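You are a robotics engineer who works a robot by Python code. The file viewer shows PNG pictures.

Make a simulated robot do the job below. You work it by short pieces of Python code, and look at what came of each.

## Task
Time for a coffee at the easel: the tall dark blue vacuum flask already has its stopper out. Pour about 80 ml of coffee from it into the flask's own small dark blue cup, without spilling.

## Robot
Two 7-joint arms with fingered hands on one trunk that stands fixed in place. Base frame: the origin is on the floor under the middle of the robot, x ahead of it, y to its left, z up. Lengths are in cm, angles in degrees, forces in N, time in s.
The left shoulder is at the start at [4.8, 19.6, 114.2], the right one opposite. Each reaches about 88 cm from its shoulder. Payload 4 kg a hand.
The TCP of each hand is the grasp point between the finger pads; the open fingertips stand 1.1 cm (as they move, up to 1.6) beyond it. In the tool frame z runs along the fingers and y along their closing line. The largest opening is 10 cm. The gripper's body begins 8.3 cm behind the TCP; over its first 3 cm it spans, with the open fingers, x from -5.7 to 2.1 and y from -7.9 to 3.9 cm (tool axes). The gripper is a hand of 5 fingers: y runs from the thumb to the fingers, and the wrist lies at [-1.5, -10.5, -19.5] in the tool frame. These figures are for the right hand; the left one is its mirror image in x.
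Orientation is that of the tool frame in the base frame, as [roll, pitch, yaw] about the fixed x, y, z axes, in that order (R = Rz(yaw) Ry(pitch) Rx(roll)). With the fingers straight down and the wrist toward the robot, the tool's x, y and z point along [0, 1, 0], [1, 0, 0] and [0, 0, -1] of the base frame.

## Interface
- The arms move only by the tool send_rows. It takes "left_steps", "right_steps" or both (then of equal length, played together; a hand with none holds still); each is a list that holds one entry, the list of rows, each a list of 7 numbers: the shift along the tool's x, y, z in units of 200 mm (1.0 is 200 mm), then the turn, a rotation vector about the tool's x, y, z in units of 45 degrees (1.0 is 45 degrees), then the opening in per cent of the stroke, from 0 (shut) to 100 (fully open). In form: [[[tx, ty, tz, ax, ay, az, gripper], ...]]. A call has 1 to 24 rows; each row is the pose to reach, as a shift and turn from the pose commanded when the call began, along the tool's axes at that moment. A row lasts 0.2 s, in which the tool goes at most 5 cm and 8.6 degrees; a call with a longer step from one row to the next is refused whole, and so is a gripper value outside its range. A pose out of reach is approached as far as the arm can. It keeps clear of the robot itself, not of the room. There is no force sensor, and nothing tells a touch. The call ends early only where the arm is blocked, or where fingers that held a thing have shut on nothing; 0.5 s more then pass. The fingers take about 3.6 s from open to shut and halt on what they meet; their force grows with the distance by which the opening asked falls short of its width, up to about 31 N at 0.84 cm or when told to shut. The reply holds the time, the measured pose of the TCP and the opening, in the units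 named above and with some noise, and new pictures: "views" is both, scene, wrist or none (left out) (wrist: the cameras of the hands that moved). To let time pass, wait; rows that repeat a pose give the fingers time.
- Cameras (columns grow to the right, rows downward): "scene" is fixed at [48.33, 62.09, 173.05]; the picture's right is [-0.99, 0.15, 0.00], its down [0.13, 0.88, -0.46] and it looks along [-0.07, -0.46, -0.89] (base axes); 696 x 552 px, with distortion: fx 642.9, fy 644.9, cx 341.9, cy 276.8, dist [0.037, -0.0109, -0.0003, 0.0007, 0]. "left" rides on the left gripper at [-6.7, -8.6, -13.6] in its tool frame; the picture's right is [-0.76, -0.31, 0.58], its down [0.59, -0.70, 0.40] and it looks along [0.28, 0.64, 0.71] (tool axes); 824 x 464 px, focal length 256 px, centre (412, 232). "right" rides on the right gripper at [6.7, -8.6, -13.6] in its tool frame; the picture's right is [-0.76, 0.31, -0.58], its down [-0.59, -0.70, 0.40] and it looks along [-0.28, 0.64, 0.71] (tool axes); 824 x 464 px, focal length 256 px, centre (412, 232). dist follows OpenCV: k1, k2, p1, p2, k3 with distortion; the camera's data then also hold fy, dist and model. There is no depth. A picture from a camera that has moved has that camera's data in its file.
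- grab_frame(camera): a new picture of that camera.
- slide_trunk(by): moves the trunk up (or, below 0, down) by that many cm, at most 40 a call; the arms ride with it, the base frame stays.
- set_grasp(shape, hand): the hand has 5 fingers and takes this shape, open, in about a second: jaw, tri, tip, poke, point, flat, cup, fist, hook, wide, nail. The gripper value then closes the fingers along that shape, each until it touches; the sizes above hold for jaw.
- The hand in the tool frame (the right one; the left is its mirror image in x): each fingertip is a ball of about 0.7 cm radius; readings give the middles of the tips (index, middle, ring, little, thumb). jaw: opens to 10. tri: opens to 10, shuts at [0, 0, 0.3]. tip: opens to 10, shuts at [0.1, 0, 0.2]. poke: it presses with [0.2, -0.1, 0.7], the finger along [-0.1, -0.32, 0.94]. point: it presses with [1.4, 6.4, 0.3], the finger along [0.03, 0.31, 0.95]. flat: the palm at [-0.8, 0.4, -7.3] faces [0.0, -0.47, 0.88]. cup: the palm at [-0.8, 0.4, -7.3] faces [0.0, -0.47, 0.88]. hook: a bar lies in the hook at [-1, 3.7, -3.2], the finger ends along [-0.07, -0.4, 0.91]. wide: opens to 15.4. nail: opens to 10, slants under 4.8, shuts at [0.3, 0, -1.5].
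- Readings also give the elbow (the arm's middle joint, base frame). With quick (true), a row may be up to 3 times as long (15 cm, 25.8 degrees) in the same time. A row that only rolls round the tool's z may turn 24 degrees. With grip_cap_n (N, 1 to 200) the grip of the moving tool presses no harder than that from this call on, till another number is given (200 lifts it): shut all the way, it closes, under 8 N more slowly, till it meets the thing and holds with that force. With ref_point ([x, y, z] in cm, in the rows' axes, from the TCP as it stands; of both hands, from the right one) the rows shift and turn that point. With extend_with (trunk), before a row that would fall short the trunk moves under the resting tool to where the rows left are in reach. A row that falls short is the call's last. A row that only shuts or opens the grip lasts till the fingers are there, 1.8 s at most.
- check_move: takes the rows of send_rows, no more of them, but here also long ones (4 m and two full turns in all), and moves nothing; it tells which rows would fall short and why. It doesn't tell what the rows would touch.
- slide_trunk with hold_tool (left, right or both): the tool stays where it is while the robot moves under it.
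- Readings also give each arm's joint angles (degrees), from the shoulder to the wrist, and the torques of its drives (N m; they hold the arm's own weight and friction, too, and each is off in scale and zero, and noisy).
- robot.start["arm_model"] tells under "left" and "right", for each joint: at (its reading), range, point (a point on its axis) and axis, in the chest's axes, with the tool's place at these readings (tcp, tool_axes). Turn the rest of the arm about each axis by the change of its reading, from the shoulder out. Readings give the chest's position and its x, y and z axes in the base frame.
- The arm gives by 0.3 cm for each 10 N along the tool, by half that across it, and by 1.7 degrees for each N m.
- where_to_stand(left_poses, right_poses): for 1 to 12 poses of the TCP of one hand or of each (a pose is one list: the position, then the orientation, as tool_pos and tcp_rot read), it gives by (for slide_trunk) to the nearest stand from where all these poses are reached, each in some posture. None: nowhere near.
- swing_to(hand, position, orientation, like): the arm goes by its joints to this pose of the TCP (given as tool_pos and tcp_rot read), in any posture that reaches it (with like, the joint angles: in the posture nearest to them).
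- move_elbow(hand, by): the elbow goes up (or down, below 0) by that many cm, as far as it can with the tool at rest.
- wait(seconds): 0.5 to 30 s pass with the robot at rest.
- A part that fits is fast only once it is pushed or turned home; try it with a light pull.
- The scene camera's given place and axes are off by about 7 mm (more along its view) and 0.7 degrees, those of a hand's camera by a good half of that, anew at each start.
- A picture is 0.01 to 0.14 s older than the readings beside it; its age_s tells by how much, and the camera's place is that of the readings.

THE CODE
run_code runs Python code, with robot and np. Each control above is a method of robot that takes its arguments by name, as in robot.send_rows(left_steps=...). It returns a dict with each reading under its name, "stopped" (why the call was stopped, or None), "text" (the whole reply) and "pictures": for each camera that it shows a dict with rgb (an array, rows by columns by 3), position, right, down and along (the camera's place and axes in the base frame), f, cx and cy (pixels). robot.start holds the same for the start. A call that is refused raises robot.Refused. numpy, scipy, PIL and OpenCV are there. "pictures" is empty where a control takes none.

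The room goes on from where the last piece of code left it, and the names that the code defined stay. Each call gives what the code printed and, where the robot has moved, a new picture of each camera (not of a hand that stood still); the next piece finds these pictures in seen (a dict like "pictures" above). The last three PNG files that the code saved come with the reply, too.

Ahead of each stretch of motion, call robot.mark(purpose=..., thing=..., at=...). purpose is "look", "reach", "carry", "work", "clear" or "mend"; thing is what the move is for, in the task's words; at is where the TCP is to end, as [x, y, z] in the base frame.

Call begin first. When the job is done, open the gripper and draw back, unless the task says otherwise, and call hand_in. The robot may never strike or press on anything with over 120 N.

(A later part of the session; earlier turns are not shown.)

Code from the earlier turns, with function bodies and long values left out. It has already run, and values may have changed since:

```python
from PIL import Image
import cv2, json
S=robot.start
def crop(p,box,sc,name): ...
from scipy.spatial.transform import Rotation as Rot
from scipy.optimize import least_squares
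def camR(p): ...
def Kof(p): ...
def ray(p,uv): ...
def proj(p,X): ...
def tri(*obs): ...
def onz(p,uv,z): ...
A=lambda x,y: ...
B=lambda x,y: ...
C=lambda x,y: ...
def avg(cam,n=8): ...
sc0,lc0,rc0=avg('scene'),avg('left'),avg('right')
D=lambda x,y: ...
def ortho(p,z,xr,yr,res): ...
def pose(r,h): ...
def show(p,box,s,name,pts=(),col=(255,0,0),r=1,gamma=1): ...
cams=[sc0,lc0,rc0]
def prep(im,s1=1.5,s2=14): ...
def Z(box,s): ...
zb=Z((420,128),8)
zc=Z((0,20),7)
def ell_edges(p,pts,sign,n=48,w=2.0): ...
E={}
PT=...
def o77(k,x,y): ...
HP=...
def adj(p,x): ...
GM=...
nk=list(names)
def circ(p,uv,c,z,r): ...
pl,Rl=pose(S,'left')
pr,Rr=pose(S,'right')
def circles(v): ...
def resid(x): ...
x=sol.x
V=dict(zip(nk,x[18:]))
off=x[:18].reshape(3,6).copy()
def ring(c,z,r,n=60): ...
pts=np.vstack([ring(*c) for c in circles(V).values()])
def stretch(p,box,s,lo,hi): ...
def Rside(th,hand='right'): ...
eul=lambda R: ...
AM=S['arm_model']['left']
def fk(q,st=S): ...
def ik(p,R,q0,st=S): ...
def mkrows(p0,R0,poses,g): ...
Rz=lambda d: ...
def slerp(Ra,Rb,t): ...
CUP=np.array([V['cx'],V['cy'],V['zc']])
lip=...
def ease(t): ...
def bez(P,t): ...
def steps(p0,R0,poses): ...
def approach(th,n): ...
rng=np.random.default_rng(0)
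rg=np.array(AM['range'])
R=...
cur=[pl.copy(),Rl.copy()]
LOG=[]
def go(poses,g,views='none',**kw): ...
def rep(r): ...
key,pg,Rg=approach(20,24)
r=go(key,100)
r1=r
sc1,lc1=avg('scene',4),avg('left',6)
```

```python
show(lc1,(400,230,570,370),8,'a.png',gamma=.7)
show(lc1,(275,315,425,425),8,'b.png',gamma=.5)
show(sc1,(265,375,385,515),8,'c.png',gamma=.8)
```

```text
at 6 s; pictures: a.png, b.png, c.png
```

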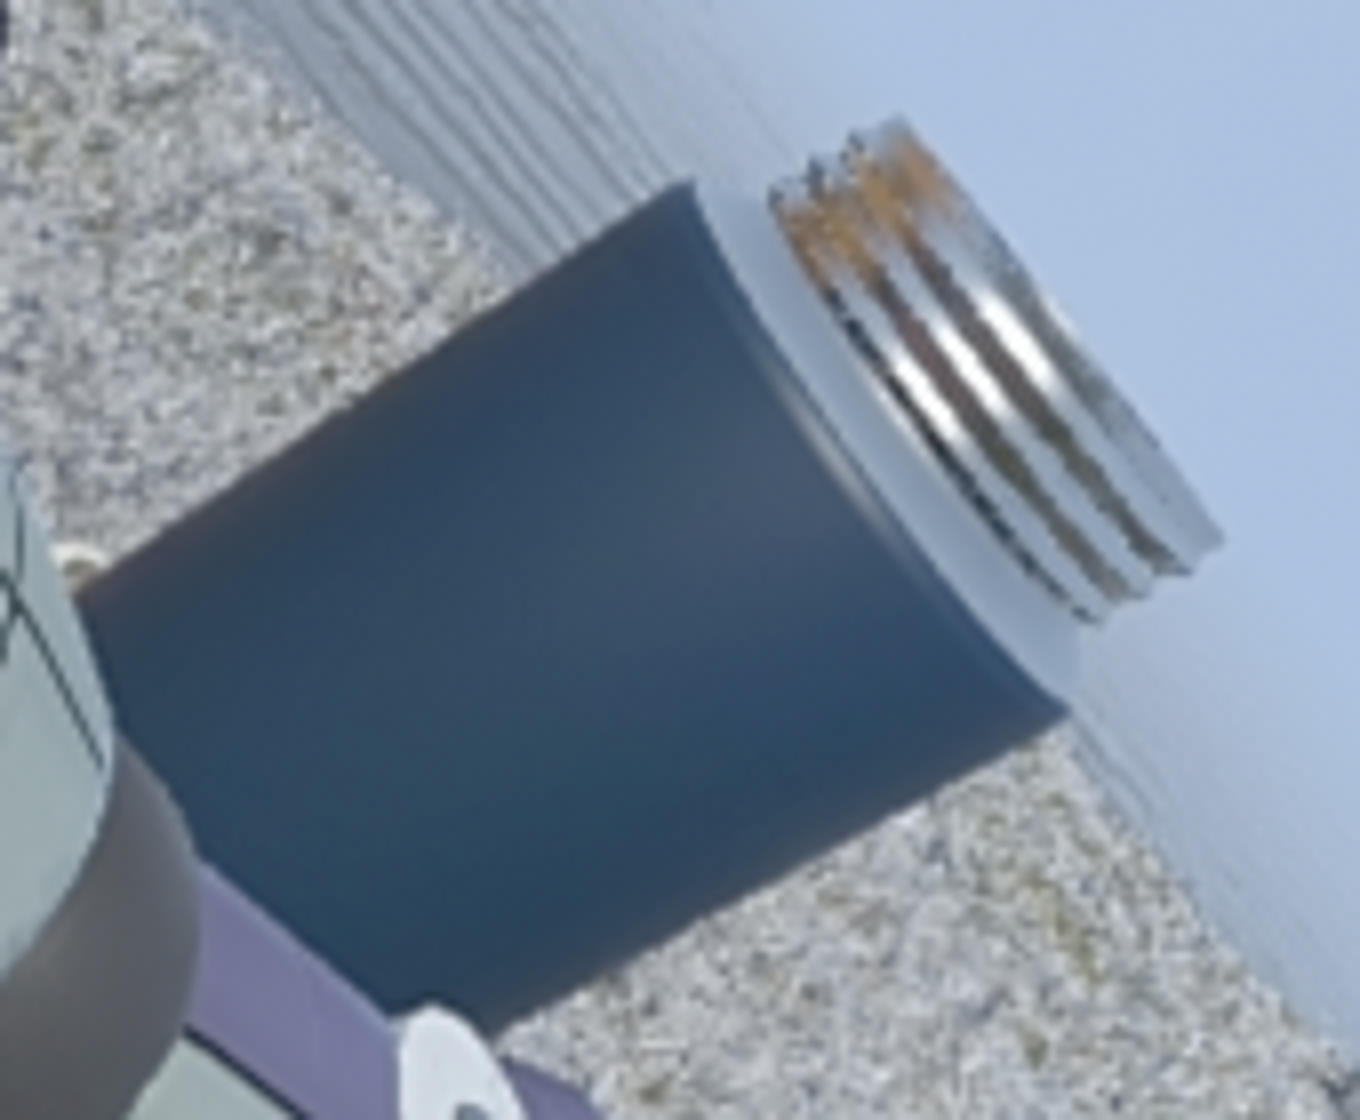

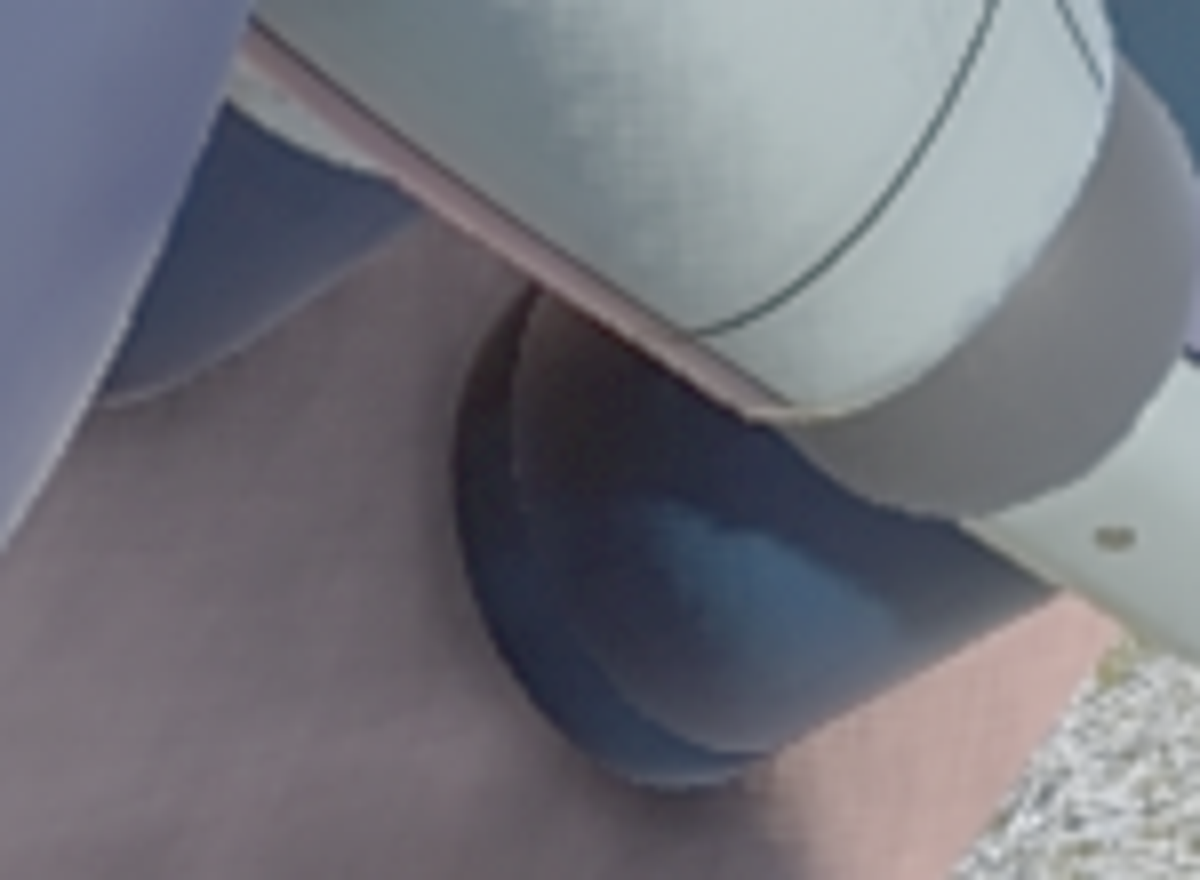

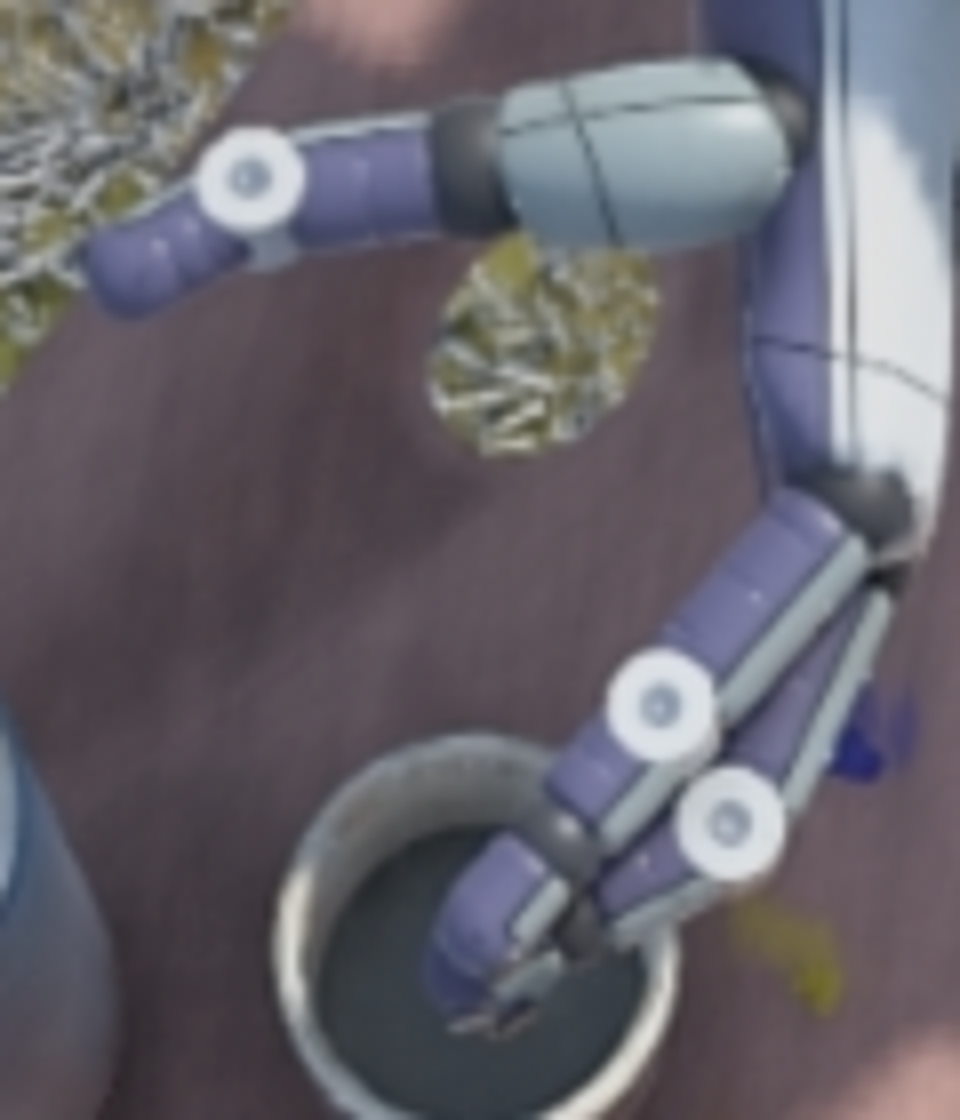

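```python
zg_=Z((400,230),8); zh=Z((275,315),8); zi=Z((265,375),8)
E['sh',3]=zg_([(694,190),(720,255),(790,370),(870,490),(950,590),(1020,668),(1066,706)])
E['mo',3]=zg_([(901,116),(1224,540),(1060,312),(1140,415)])
E['fb',3]=zh([(515,305),(472,370),(456,460),(465,560),(505,660),(570,740),(640,783),(700,790)])
E['co',3]=zh([(260,118),(320,152),(380,175)])
SIL={3:zg_([(680,183),(560,262),(440,345),(300,440),(100,580),(1060,720),(900,812),(700,922),(520,1020)]).tolist()+zh([(1040,602),(900,678),(800,735)]).tolist(),
     2:zc([(25,60),(120,215),(240,425),(350,625)]).tolist(),1:zb([(175,420),(300,555),(440,715),(450,225),(560,395),(670,565)]).tolist()}
CSIL=zh([(400,232),(320,292),(240,352)])
HP['tdisc']+=[(4,zi([(251,177)])[0])]; HP['idisc']+=[(4,zi([(661,705)])[0])]
def polyd(Q,uv):
    a=Q; b=np.roll(Q,-1,0); ab=b-a; uv=np.asarray(uv)
    t=np.clip(((uv[:,None]-a)*ab).sum(-1)/((ab**2).sum(-1)+1e-12),0,1)
    dv=uv[:,None]-(a+t[...,None]*ab); d=np.linalg.norm(dv,axis=-1); k=d.argmin(1); i=np.arange(len(uv))
    return d[i,k]*np.sign(ab[k,0]*dv[i,k,1]-ab[k,1]*dv[i,k,0])
def axd(p,uv,c,ax=np.array([0,0,1.])):
    n=np.cross(ray(p,np.array(uv)),ax); n/=np.linalg.norm(n,axis=1)[:,None]; return np.abs(n@(np.array(c)-p['position']))
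p1,R1=pose(r1,'left')
n0=18+len(nk)
def resid2(x):
    ex=x[n0+6:]
    cs=[adj(cams[0],x[:6]),adj(cams[1],x[6:12]+ex[1:7]),adj(cams[2],x[12:18]),adj(lc1,x[6:12]+ex[7:13])]; v=dict(zip(nk,x[18:n0])); r=[]
    r+=list(x[0:6]/[.4,.4,.8,.4,.4,.4])+list(x[6:12]/[.25,.25,.45,.25,.25,.25])+list(x[12:18]/[.25,.25,.45,.25,.25,.25])+list(ex[1:13]/.05)
    r.append((v['zg']-1)/1.0); r.append((v['zcf']-v['zp']-.5)/.4)
    for (i,j),(u1,u2) in GM.items(): r+=list(((onz(cs[i],u1,v['zg'])-onz(cs[j],u2,v['zg']))[:,:2]/.6).ravel())
    CC=circles(v); CC['fb']=(CC['fb'][0],v['zp']+.1,v['rfb'])
    for (k,i),uv in E.items(): r+=list(polyd(proj(cs[i],ring(*CC[k],n=90)),uv)/(0.7 if k in('fb','cb','cf') else .5))
    for i,uv in SIL.items(): r+=list((axd(cs[i],uv,[v['fx'],v['fy'],90])-ex[0])/(.05 if i==3 else .1))
    r+=list((axd(cs[3],CSIL,[v['cx'],v['cy'],80])-v['rco'])/.1)
    for k,ob in PT.items():
        Xs=np.array([onz(cs[i],uv,v['zp']-(.2 if k=='hole' else 0)) for i,uv in ob]); r+=list(((Xs-Xs.mean(0))[:,:2]/.12).ravel())
    for n,(k,ob) in enumerate(HP.items()):
        q=x[n0+3*n:][:3]
        for i,uv in ob:
            W=pl+Rl@(q*[-1,1,1]) if i==1 else p1+R1@(q*[-1,1,1]) if i==4 else pr+Rr@q
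            r+=list((proj(cs[i%4],W)-uv)/(1.5 if i%4 else .7))
    return np.array(r)
sol=least_squares(resid2,np.r_[x,3.2,np.zeros(12)],loss='soft_l1',f_scale=2); x2=sol.x
sd=np.sqrt(np.diag(np.linalg.inv(sol.jac.T@sol.jac)))
print(sol.cost,len(sol.fun)); print(x2[:18].reshape(3,6)); print(sd[:18].reshape(3,6))
V=dict(zip(nk,map(float,x2[18:]))); print({k:(round(V[k],2),round(float(s),2)) for k,s in zip(nk,sd[18:])}); print(x2[n0:])
off=x2[:18].reshape(3,6).copy(); pts=np.vstack([ring(*c) for c in circles(V).values()])
tips=np.array(r1['left_fingertips'])@R1.T+p1
show(adj(sc1,off[0]),(200,375,385,540),6,'a.png',np.vstack([pts,tips]),gamma=0.7); show(adj(lc1,off[1]),(260,190,580,430),4,'b.png',np.vstack([pts,tips]),gamma=0.7);
```

```text
63.97678954112327 822
[[ 0.43  0.22  1.1  -0.35 -0.28  0.3 ]
 [-0.49 -0.04  0.36  0.03  0.25  0.04]
 [ 0.37 -0.1  -0.82  0.32 -0.33 -0.23]]
[[0.13 0.13 0.26 0.08 0.09 0.08]
 [0.09 0.11 0.11 0.1  0.1  0.08]
 [0.11 0.1  0.12 0.1  0.09 0.09]]
{'zp': (78.72, 0.24), 'zg': (1.6, 0.66), 'fx': (56.72, 0.13), 'fy': (46.23, 0.1), 'zm': (99.3, 0.14), 'rmi': (2.11, 0.01), 'rmo': (2.6, 0.02), 'zsh': (97.19, 0.15), 'rsh': (3.09, 0.02), 'rfb': (3.15, 0.03), 'cx': (47.4, 0.1), 'cy': (47.05, 0.11), 'zc': (84.64, 0.2), 'rco': (3.29, 0.02), 'rci': (2.82, 0.02), 'zcf': (79.26, 0.3), 'rcf': (2.84, 0.05), 'rcb': (3.16, 0.04)}
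[ 1.05 -6.06 -2.    1.8   4.12 -3.71  3.16  0.01  0.01  0.01 -0.   -0.    0.04 -0.03 -0.01 -0.01  0.    0.01 -0.04]
at 6 s; pictures: a.png, b.png
```

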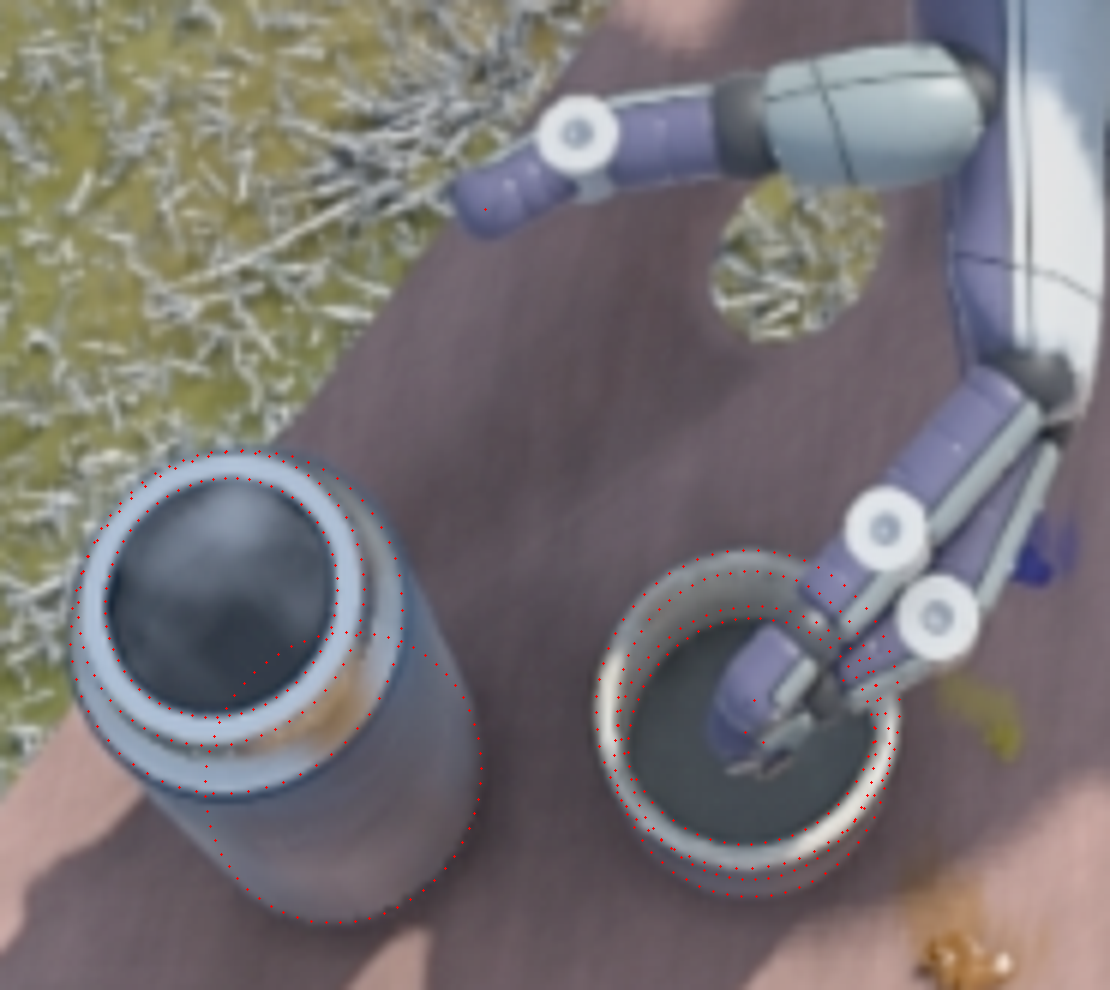

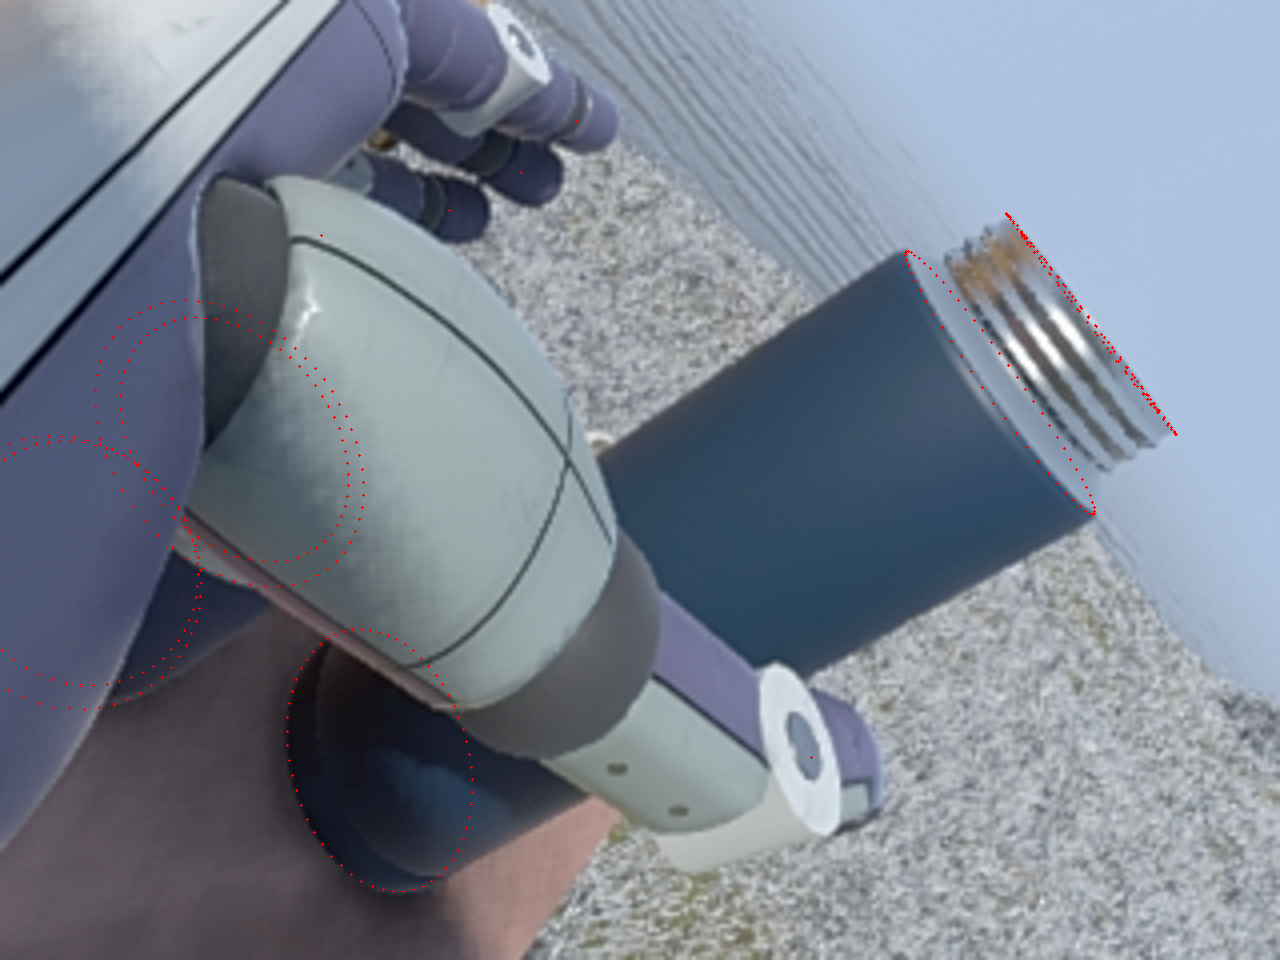

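```python
CUP=np.array([V['cx'],V['cy'],V['zc']+.05]); FL=np.array([V['fx'],V['fy'],V['zp']])
pg=np.array([V['fx'],V['fy'],91.7])+Rg[:,2]*1.0
p0=cur[0].copy()
key=[(bez([p0,p0+Rg[:,2]*4+[0,0,-1.4],pg],ease(t)),Rg) for t in np.linspace(0,1,9)[1:]]
key+=[(pg,Rg)]
r=go(key,[100]*6+[94,86,0]); rep(r); print(r['left_fingertips']); r2=r
sc2,lc2=avg('scene',4),avg('left',6)
show(adj(sc2,off[0]),(180,375,385,552),5,'a.png',pts,gamma=0.7); show(adj(lc2,off[1]),(260,80,580,400),3.5,'b.png',pts,gamma=0.7);
```

```text
t 10.9 stopped None pos [57.63 46.54 91.98] err [-0.03 -0.03  0.28] rot err(tool) [-0.    0.06  0.08] w 5.58
 q [13.2, 14.3, 4.9, 102.5, -61.5, -57.9, 154.5] elbow [12.31, 28.29, 81.6] tq [8.99, 4.97, 1.34, 6.59, -0.64, 0.58, -0.04] chest [2.78, 0.05, 114.4]
[[-0.47, 3.82, 0.42], [1.1, 3.46, 0.43], [2.81, 3.57, 0.0], [4.39, 3.76, -1.26], [-0.06, -3.5, 0.44]]
at 11 s; pictures: scene, left, a.png, b.png
```

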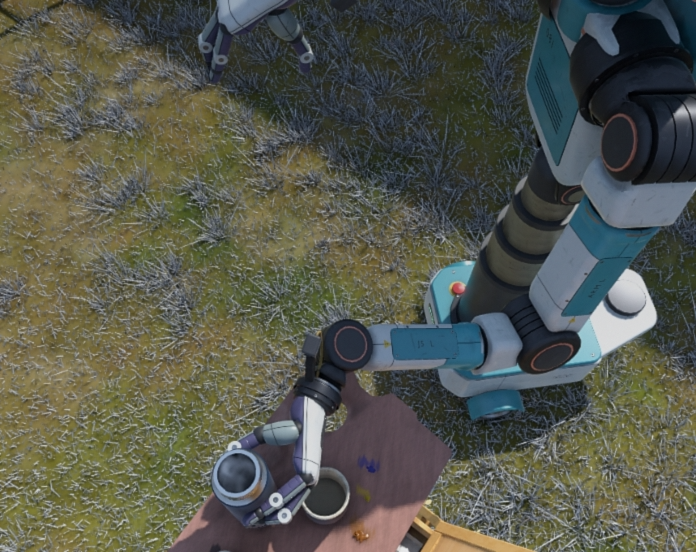

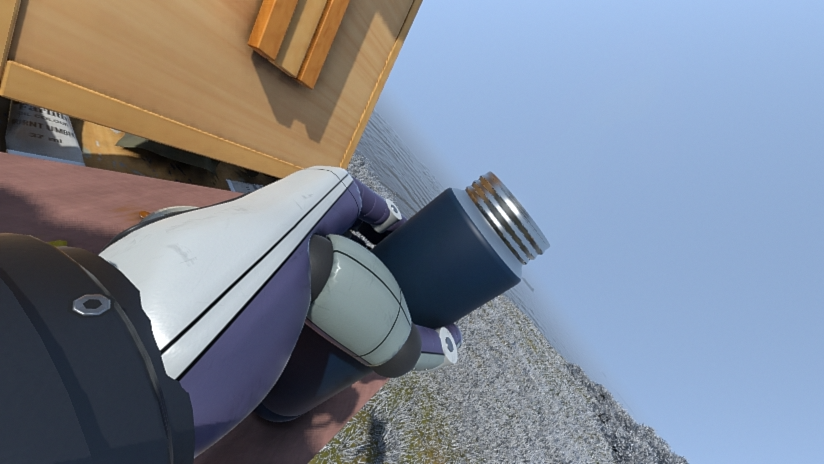

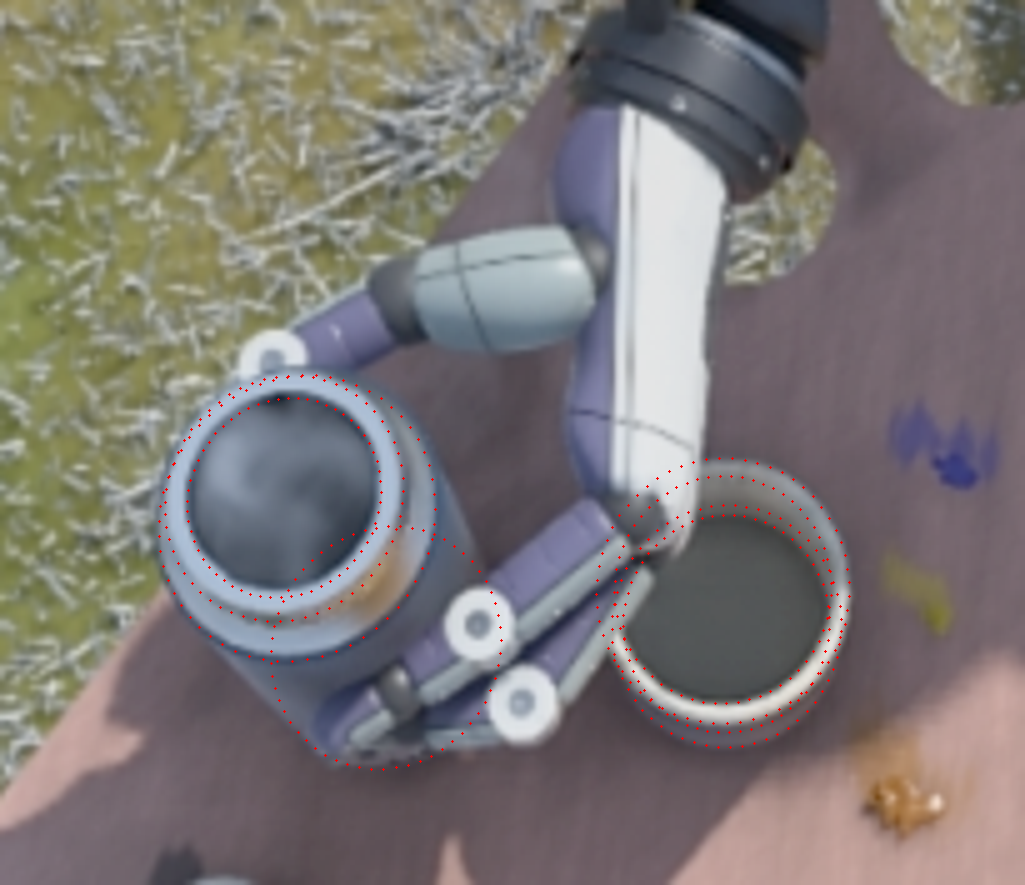

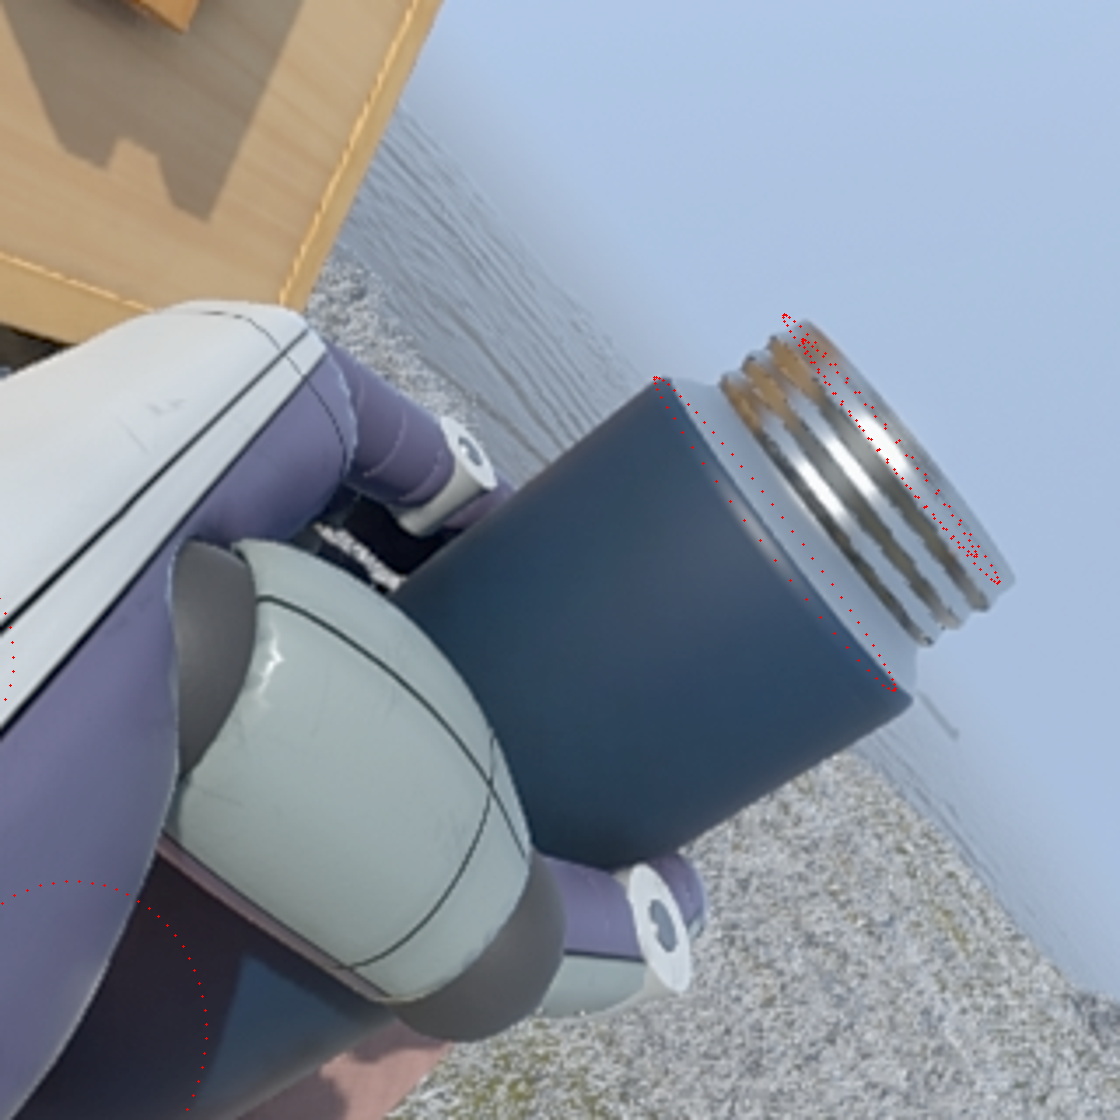

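```python
p2,R2=pose(r2,'left')
MOUTH=np.array([-7.45,-0.05,-1.0]); AX=np.array([-1.,0,0])
def flask_pts(M=None,ax=None,prof=None,n=36):
    M=MOUTH if M is None else M; ax=AX if ax is None else ax
    u=np.cross(ax,[0,0,1.]); u/=np.linalg.norm(u); w=np.cross(ax,u); t=np.linspace(0,2*np.pi,n,endpoint=False)
    prof=prof or [(0,2.6),(.8,2.65),(1.6,2.65)]+[(s,3.2) for s in np.arange(2.1,20.7,.5)]
    return np.vstack([M-ax*s+r_*(np.cos(t)[:,None]*u+np.sin(t)[:,None]*w) for s,r_ in prof])
HANDP=np.array([[x_,y_,z_] for x_,y_ in [(-2.2,3),(-1.6,4.8),(0,5.8),(2,5.8),(3.8,5.8),(5.5,4.9),(5.8,3),(5.8,0)] for z_ in (-8,-6,-4,-2,0)])
c1=adj(lc0,off[1]); PAL=np.array([onz(c1,uv,V['zp'])[:2] for uv in (D(1214,162),D(630,188),D(528,440),D(1115,588))])
def clear(p,R):
    out=[]
    for Q in (flask_pts(),HANDP):
        W=Q@R.T+p
        d=np.array([-cv2.pointPolygonTest(PAL.astype(np.float32),(float(a),float(b)),True) for a,b in W[:,:2]])
        out.append(np.min(np.where(d>0,np.hypot(d,np.maximum(W[:,2]-V['zp'],0)),W[:,2]-V['zp'])))
        dr=np.linalg.norm(W[:,:2]-CUP[:2],axis=1)-3.3; dz=W[:,2]-CUP[2]
        out.append(np.min(np.where((dr<0)&(dz<0),np.maximum(dr,dz),np.hypot(np.maximum(dr,0),np.maximum(dz,0)))))
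    return np.array(out)
THP=15.
from scipy.interpolate import PchipInterpolator
HL=PchipInterpolator([30,45,50,55,60,65,70,75,80,90,100],[15,11,9.2,7.0,5.2,3.9,3.0,2.5,2.1,1.7,1.6])
BACK=0.7
def pour_pose(ph,th=None):
    Rp=Rside(THP if th is None else th,'left'); R=Rp@Rz(-ph)
    lip=MOUTH+np.array([0,2.6,0])
    return CUP+[0,0,float(HL(ph))]-Rp[:,1]*BACK-R@lip,R
q=np.array(r2['left_joint angles'])
for ph in (30,45,50,55,60,65,70,75,80,85,90):
    p,R=pour_pose(ph); q,e=ik(p,R,q); print(ph,p,clear(p,R),q.round(0),fk(q)[2][3].round(0))
def carry(n,ph1=52):
    pe,Re=pour_pose(ph1); pb,_=pour_pose(ph1-10); out=[]
    for t in np.linspace(0,1,n+1)[1:]:
        s=ease(t); a=ease((t-.17)/.83)
        out.append((bez([pg,pg+[0,0,7],pg+[-.5,-4,3.5],pb+[0,0,-1],pe],s),Rside(20+(THP-20)*a,'left')@Rz(-ph1*a)))
    return out
key=carry(24); print(steps(cur[0],cur[1],key).max(0))
for p,R in key[1::2]: print(p,clear(p,R))
print(robot.check_move(left_steps=[mkrows(cur[0],cur[1],key[1::2]+[pour_pose(a) for a in range(55,96,5)],0)])['text'])
```

```text
30 [50.08 40.91 94.51] [2.83 4.65 8.58 3.25] [  5.   8.   9. 129. -36. -72. 150.] [ 8. 25. 80.]
45 [50.37 39.81 92.22] [1.97 5.34 6.15 2.76] [  6.   3.  12. 130. -28. -73. 154.] [ 8. 22. 80.]
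50 [50.44 39.54 91.05] [1.53 4.78 5.04 2.23] [  6.   2.  13. 129. -25. -73. 156.] [ 8. 21. 80.]
55 [50.5  39.33 89.5 ] [1.32 3.64 3.61 1.74] [  5.   0.  15. 128. -22. -72. 158.] [ 8. 21. 80.]
60 [50.54 39.17 88.37] [1.5  2.62 2.65 1.48] [  5.  -1.  16. 128. -18. -71. 160.] [ 8. 20. 80.]
65 [50.57 39.07 87.75] [1.96 1.84 2.17 1.85] [  5.  -2.  18. 128. -14. -71. 161.] [ 8. 20. 80.]
70 [50.58 39.03 87.54] [2.67 1.34 2.06 2.22] [  6.  -2.  20. 128. -10. -73. 162.] [ 8. 19. 80.]
75 [50.58 39.05 87.72] [3.68 1.14 2.41 2.54] [  7.  -2.  22. 128.  -5. -74. 163.] [ 8. 19. 80.]
80 [50.56 39.12 88.01] [4.75 1.03 2.91 2.68] [  8.  -3.  24. 129.  -1. -76. 164.] [ 9. 19. 80.]
85 [50.52 39.25 88.43] [5.9  1.03 3.6  2.84] [  9.  -3.  26. 129.   3. -79. 165.] [10. 19. 80.]
90 [50.47 39.44 88.94] [7.07 1.1  4.42 3.01] [ 11.  -3.  29. 129.   8. -81. 167.] [11. 19. 80.]
[1.11 3.92]
[57.66 46.56 92.23] [0.35 2.9  7.7  1.74]
[57.64 46.45 93.45] [1.57 2.88 8.92 2.96]
[57.51 46.06 94.69] [ 2.75  2.91 10.1   4.14]
[57.14 45.31 95.42] [ 3.32  3.15 10.65  4.69]
[56.38 44.23 95.4 ] [ 3.17  3.58 10.34  4.37]
[55.19 42.98 94.7 ] [2.5  4.13 9.23 3.27]
[53.73 41.77 93.63] [1.7  4.57 7.82 2.48]
[52.29 40.77 92.49] [1.07 4.76 6.48 2.06]
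[51.21 40.07 91.55] [0.8  4.74 5.46 2.08]
[50.63 39.68 90.9 ] [0.86 4.58 4.84 2.15]
[50.47 39.5  90.55] [1.17 4.43 4.55 1.85]
[50.47 39.45 90.44] [1.38 4.36 4.47 1.82]
every row is in reach
left fingertips at the last pose, as now bent (base frame): [[50.7, 39.8, 85.9], [51.1, 38.3, 86.4], [51.2, 36.6, 86.5], [50.3, 34.8, 86.4], [50.7, 40.0, 93.2]]
at 11 s; pictures: scene
```

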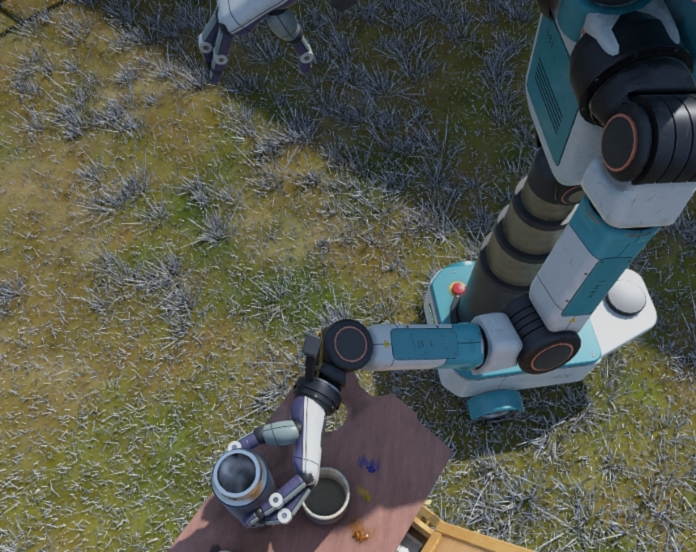

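```python
HL=PchipInterpolator([30,45,50,55,60,65,70,75,80,90,100],[15,11.4,9.8,7.4,5.5,4.0,3.1,2.6,2.2,1.8,1.7])
def carry(n,ph1=50):
    pe,Re=pour_pose(ph1); pb,_=pour_pose(ph1-10); out=[]
    for t in np.linspace(0,1,n+1)[1:]:
        s=ease(t); a=ease((t-.17)/.83)
        out.append((bez([pg,pg+[0,0,6.5],pg+[-.5,-4,4],pb+[0,0,.6],pe],s),Rside(20+(THP-20)*a,'left')@Rz(-ph1*a)))
    return out
key=carry(24); cl=np.array([clear(p,R) for p,R in key[5:]]).min(0); print(cl)
assert cl.min()>1.8
robot.mark(purpose='carry',thing='vacuum flask to the cup',at=[float(v) for v in key[-1][0]])
r=go(key,0); rep(r); print(r['left_fingertips']); r3=r; PH=50
sc3,lc3=avg('scene',3),avg('left',4)
def model_pts(r):
    p,R=pose(r,'left'); C_=circles(V)
    return np.vstack([flask_pts(prof=[(0,2.6),(0,2.1),(2.1,3.1),(20.5,3.15)],n=60)@R.T+p]+[ring(*C_[k]) for k in ('co','ci','cf','cb')])
show(adj(sc3,off[0]),(220,340,420,552),5,'a.png',model_pts(r),gamma=0.7); show(adj(lc3,off[1]),(230,60,590,440),3,'b.png',model_pts(r),gamma=0.7);
```

```text
[2.04 2.91 5.64 2.76]
t 16.7 stopped None pos [50.42 39.33 91.88] err [-0.02 -0.21  0.23] rot err(tool) [ 0.07 -0.15 -0.1 ] w 5.46
 q [6.5, 2.1, 12.8, 130.2, -24.6, -74.4, 156.2] elbow [8.51, 21.76, 80.22] tq [7.92, 2.37, 0.55, 8.29, -0.61, 1.73, 0.03] chest [2.81, 0.06, 114.45]
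[[-0.64, 3.84, 0.38], [1.1, 3.46, 0.43], [2.81, 3.57, 0.0], [4.26, 3.72, -1.38], [0.04, -3.46, 0.38]]
at 17 s; pictures: scene, left, a.png, b.png
```

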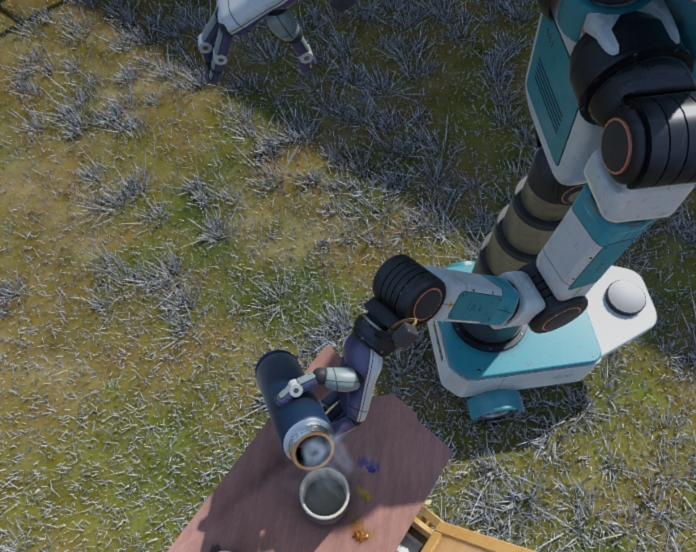

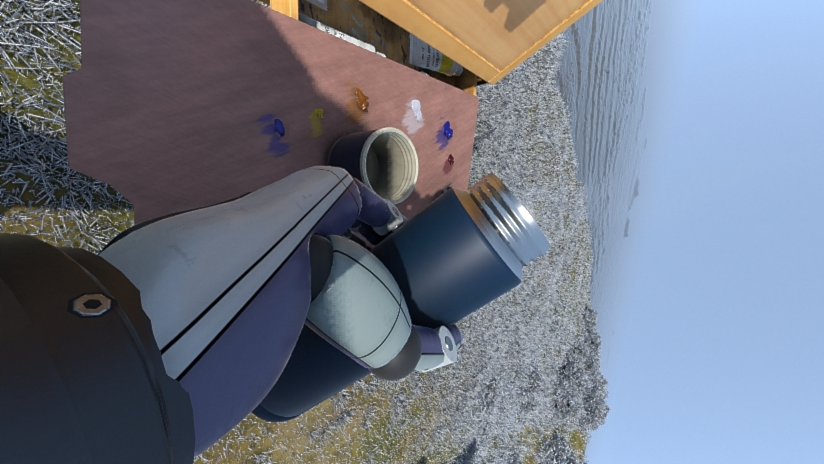

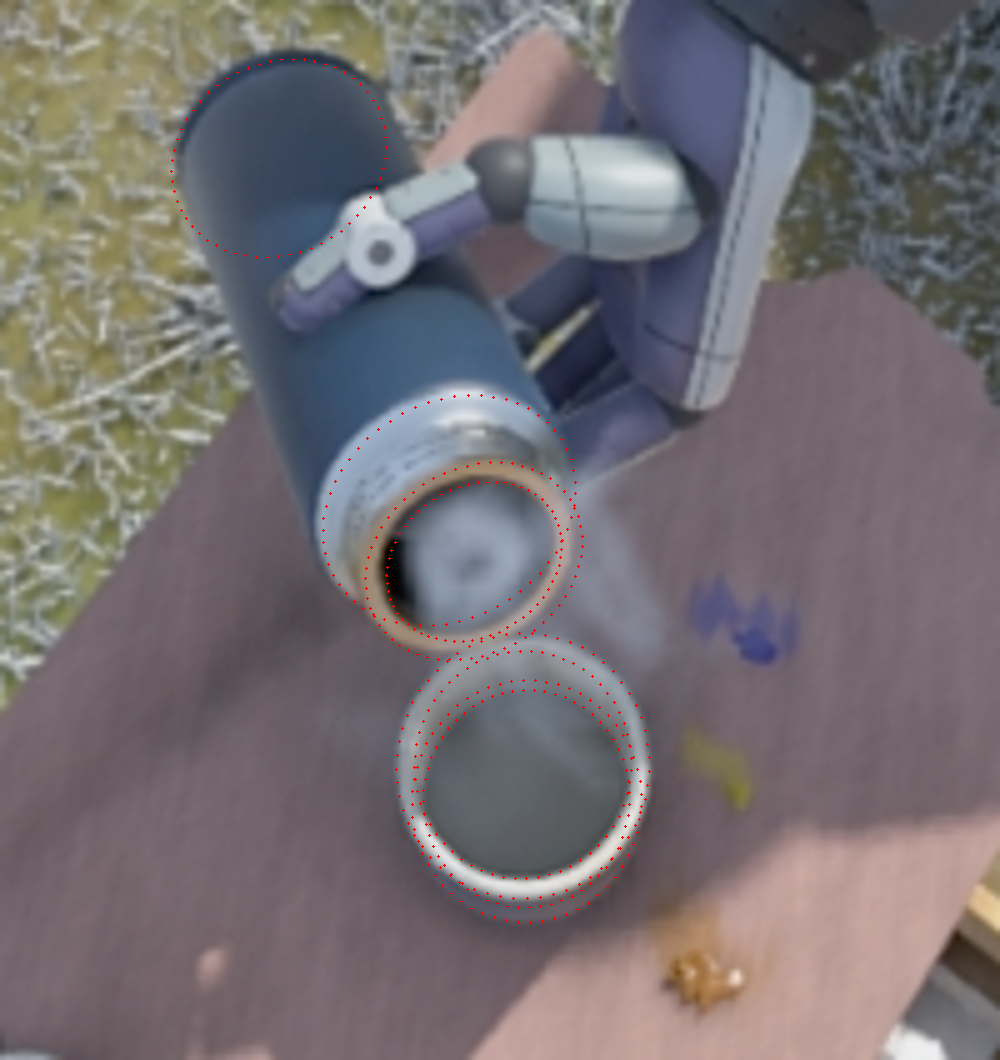

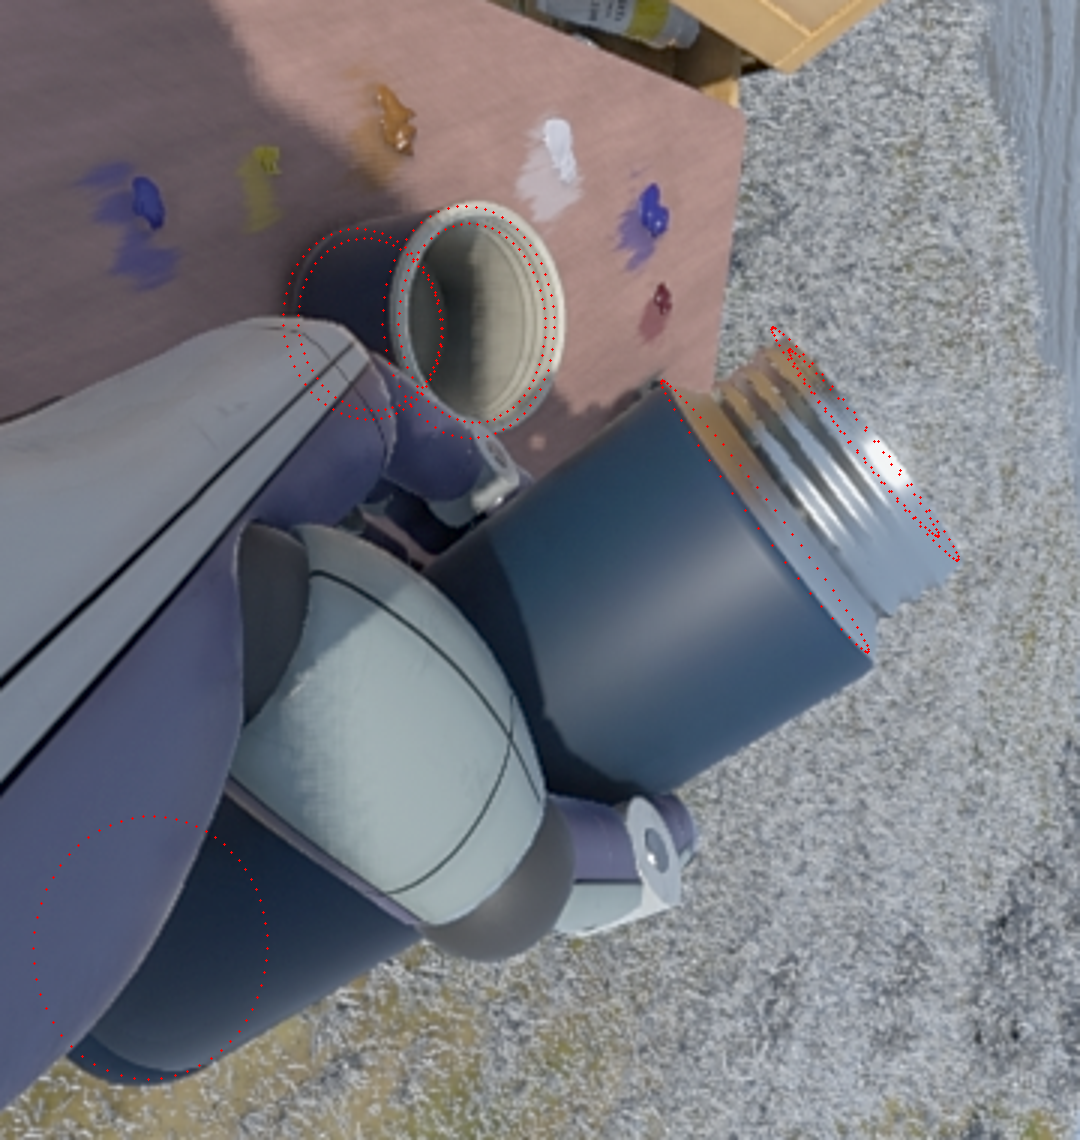

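```python
sc3,lc3=avg('scene',6),avg('left',10)
show(lc3,(320,115,430,215),11,'a.png',gamma=0.7)
Image.fromarray(np.hstack([stretch(sc0,(294,462,356,530),12,25,150),stretch(sc3,(282,412,344,480),12,0,150)])).save('b.png')
```

```text
at 17 s; pictures: a.png, b.png
```

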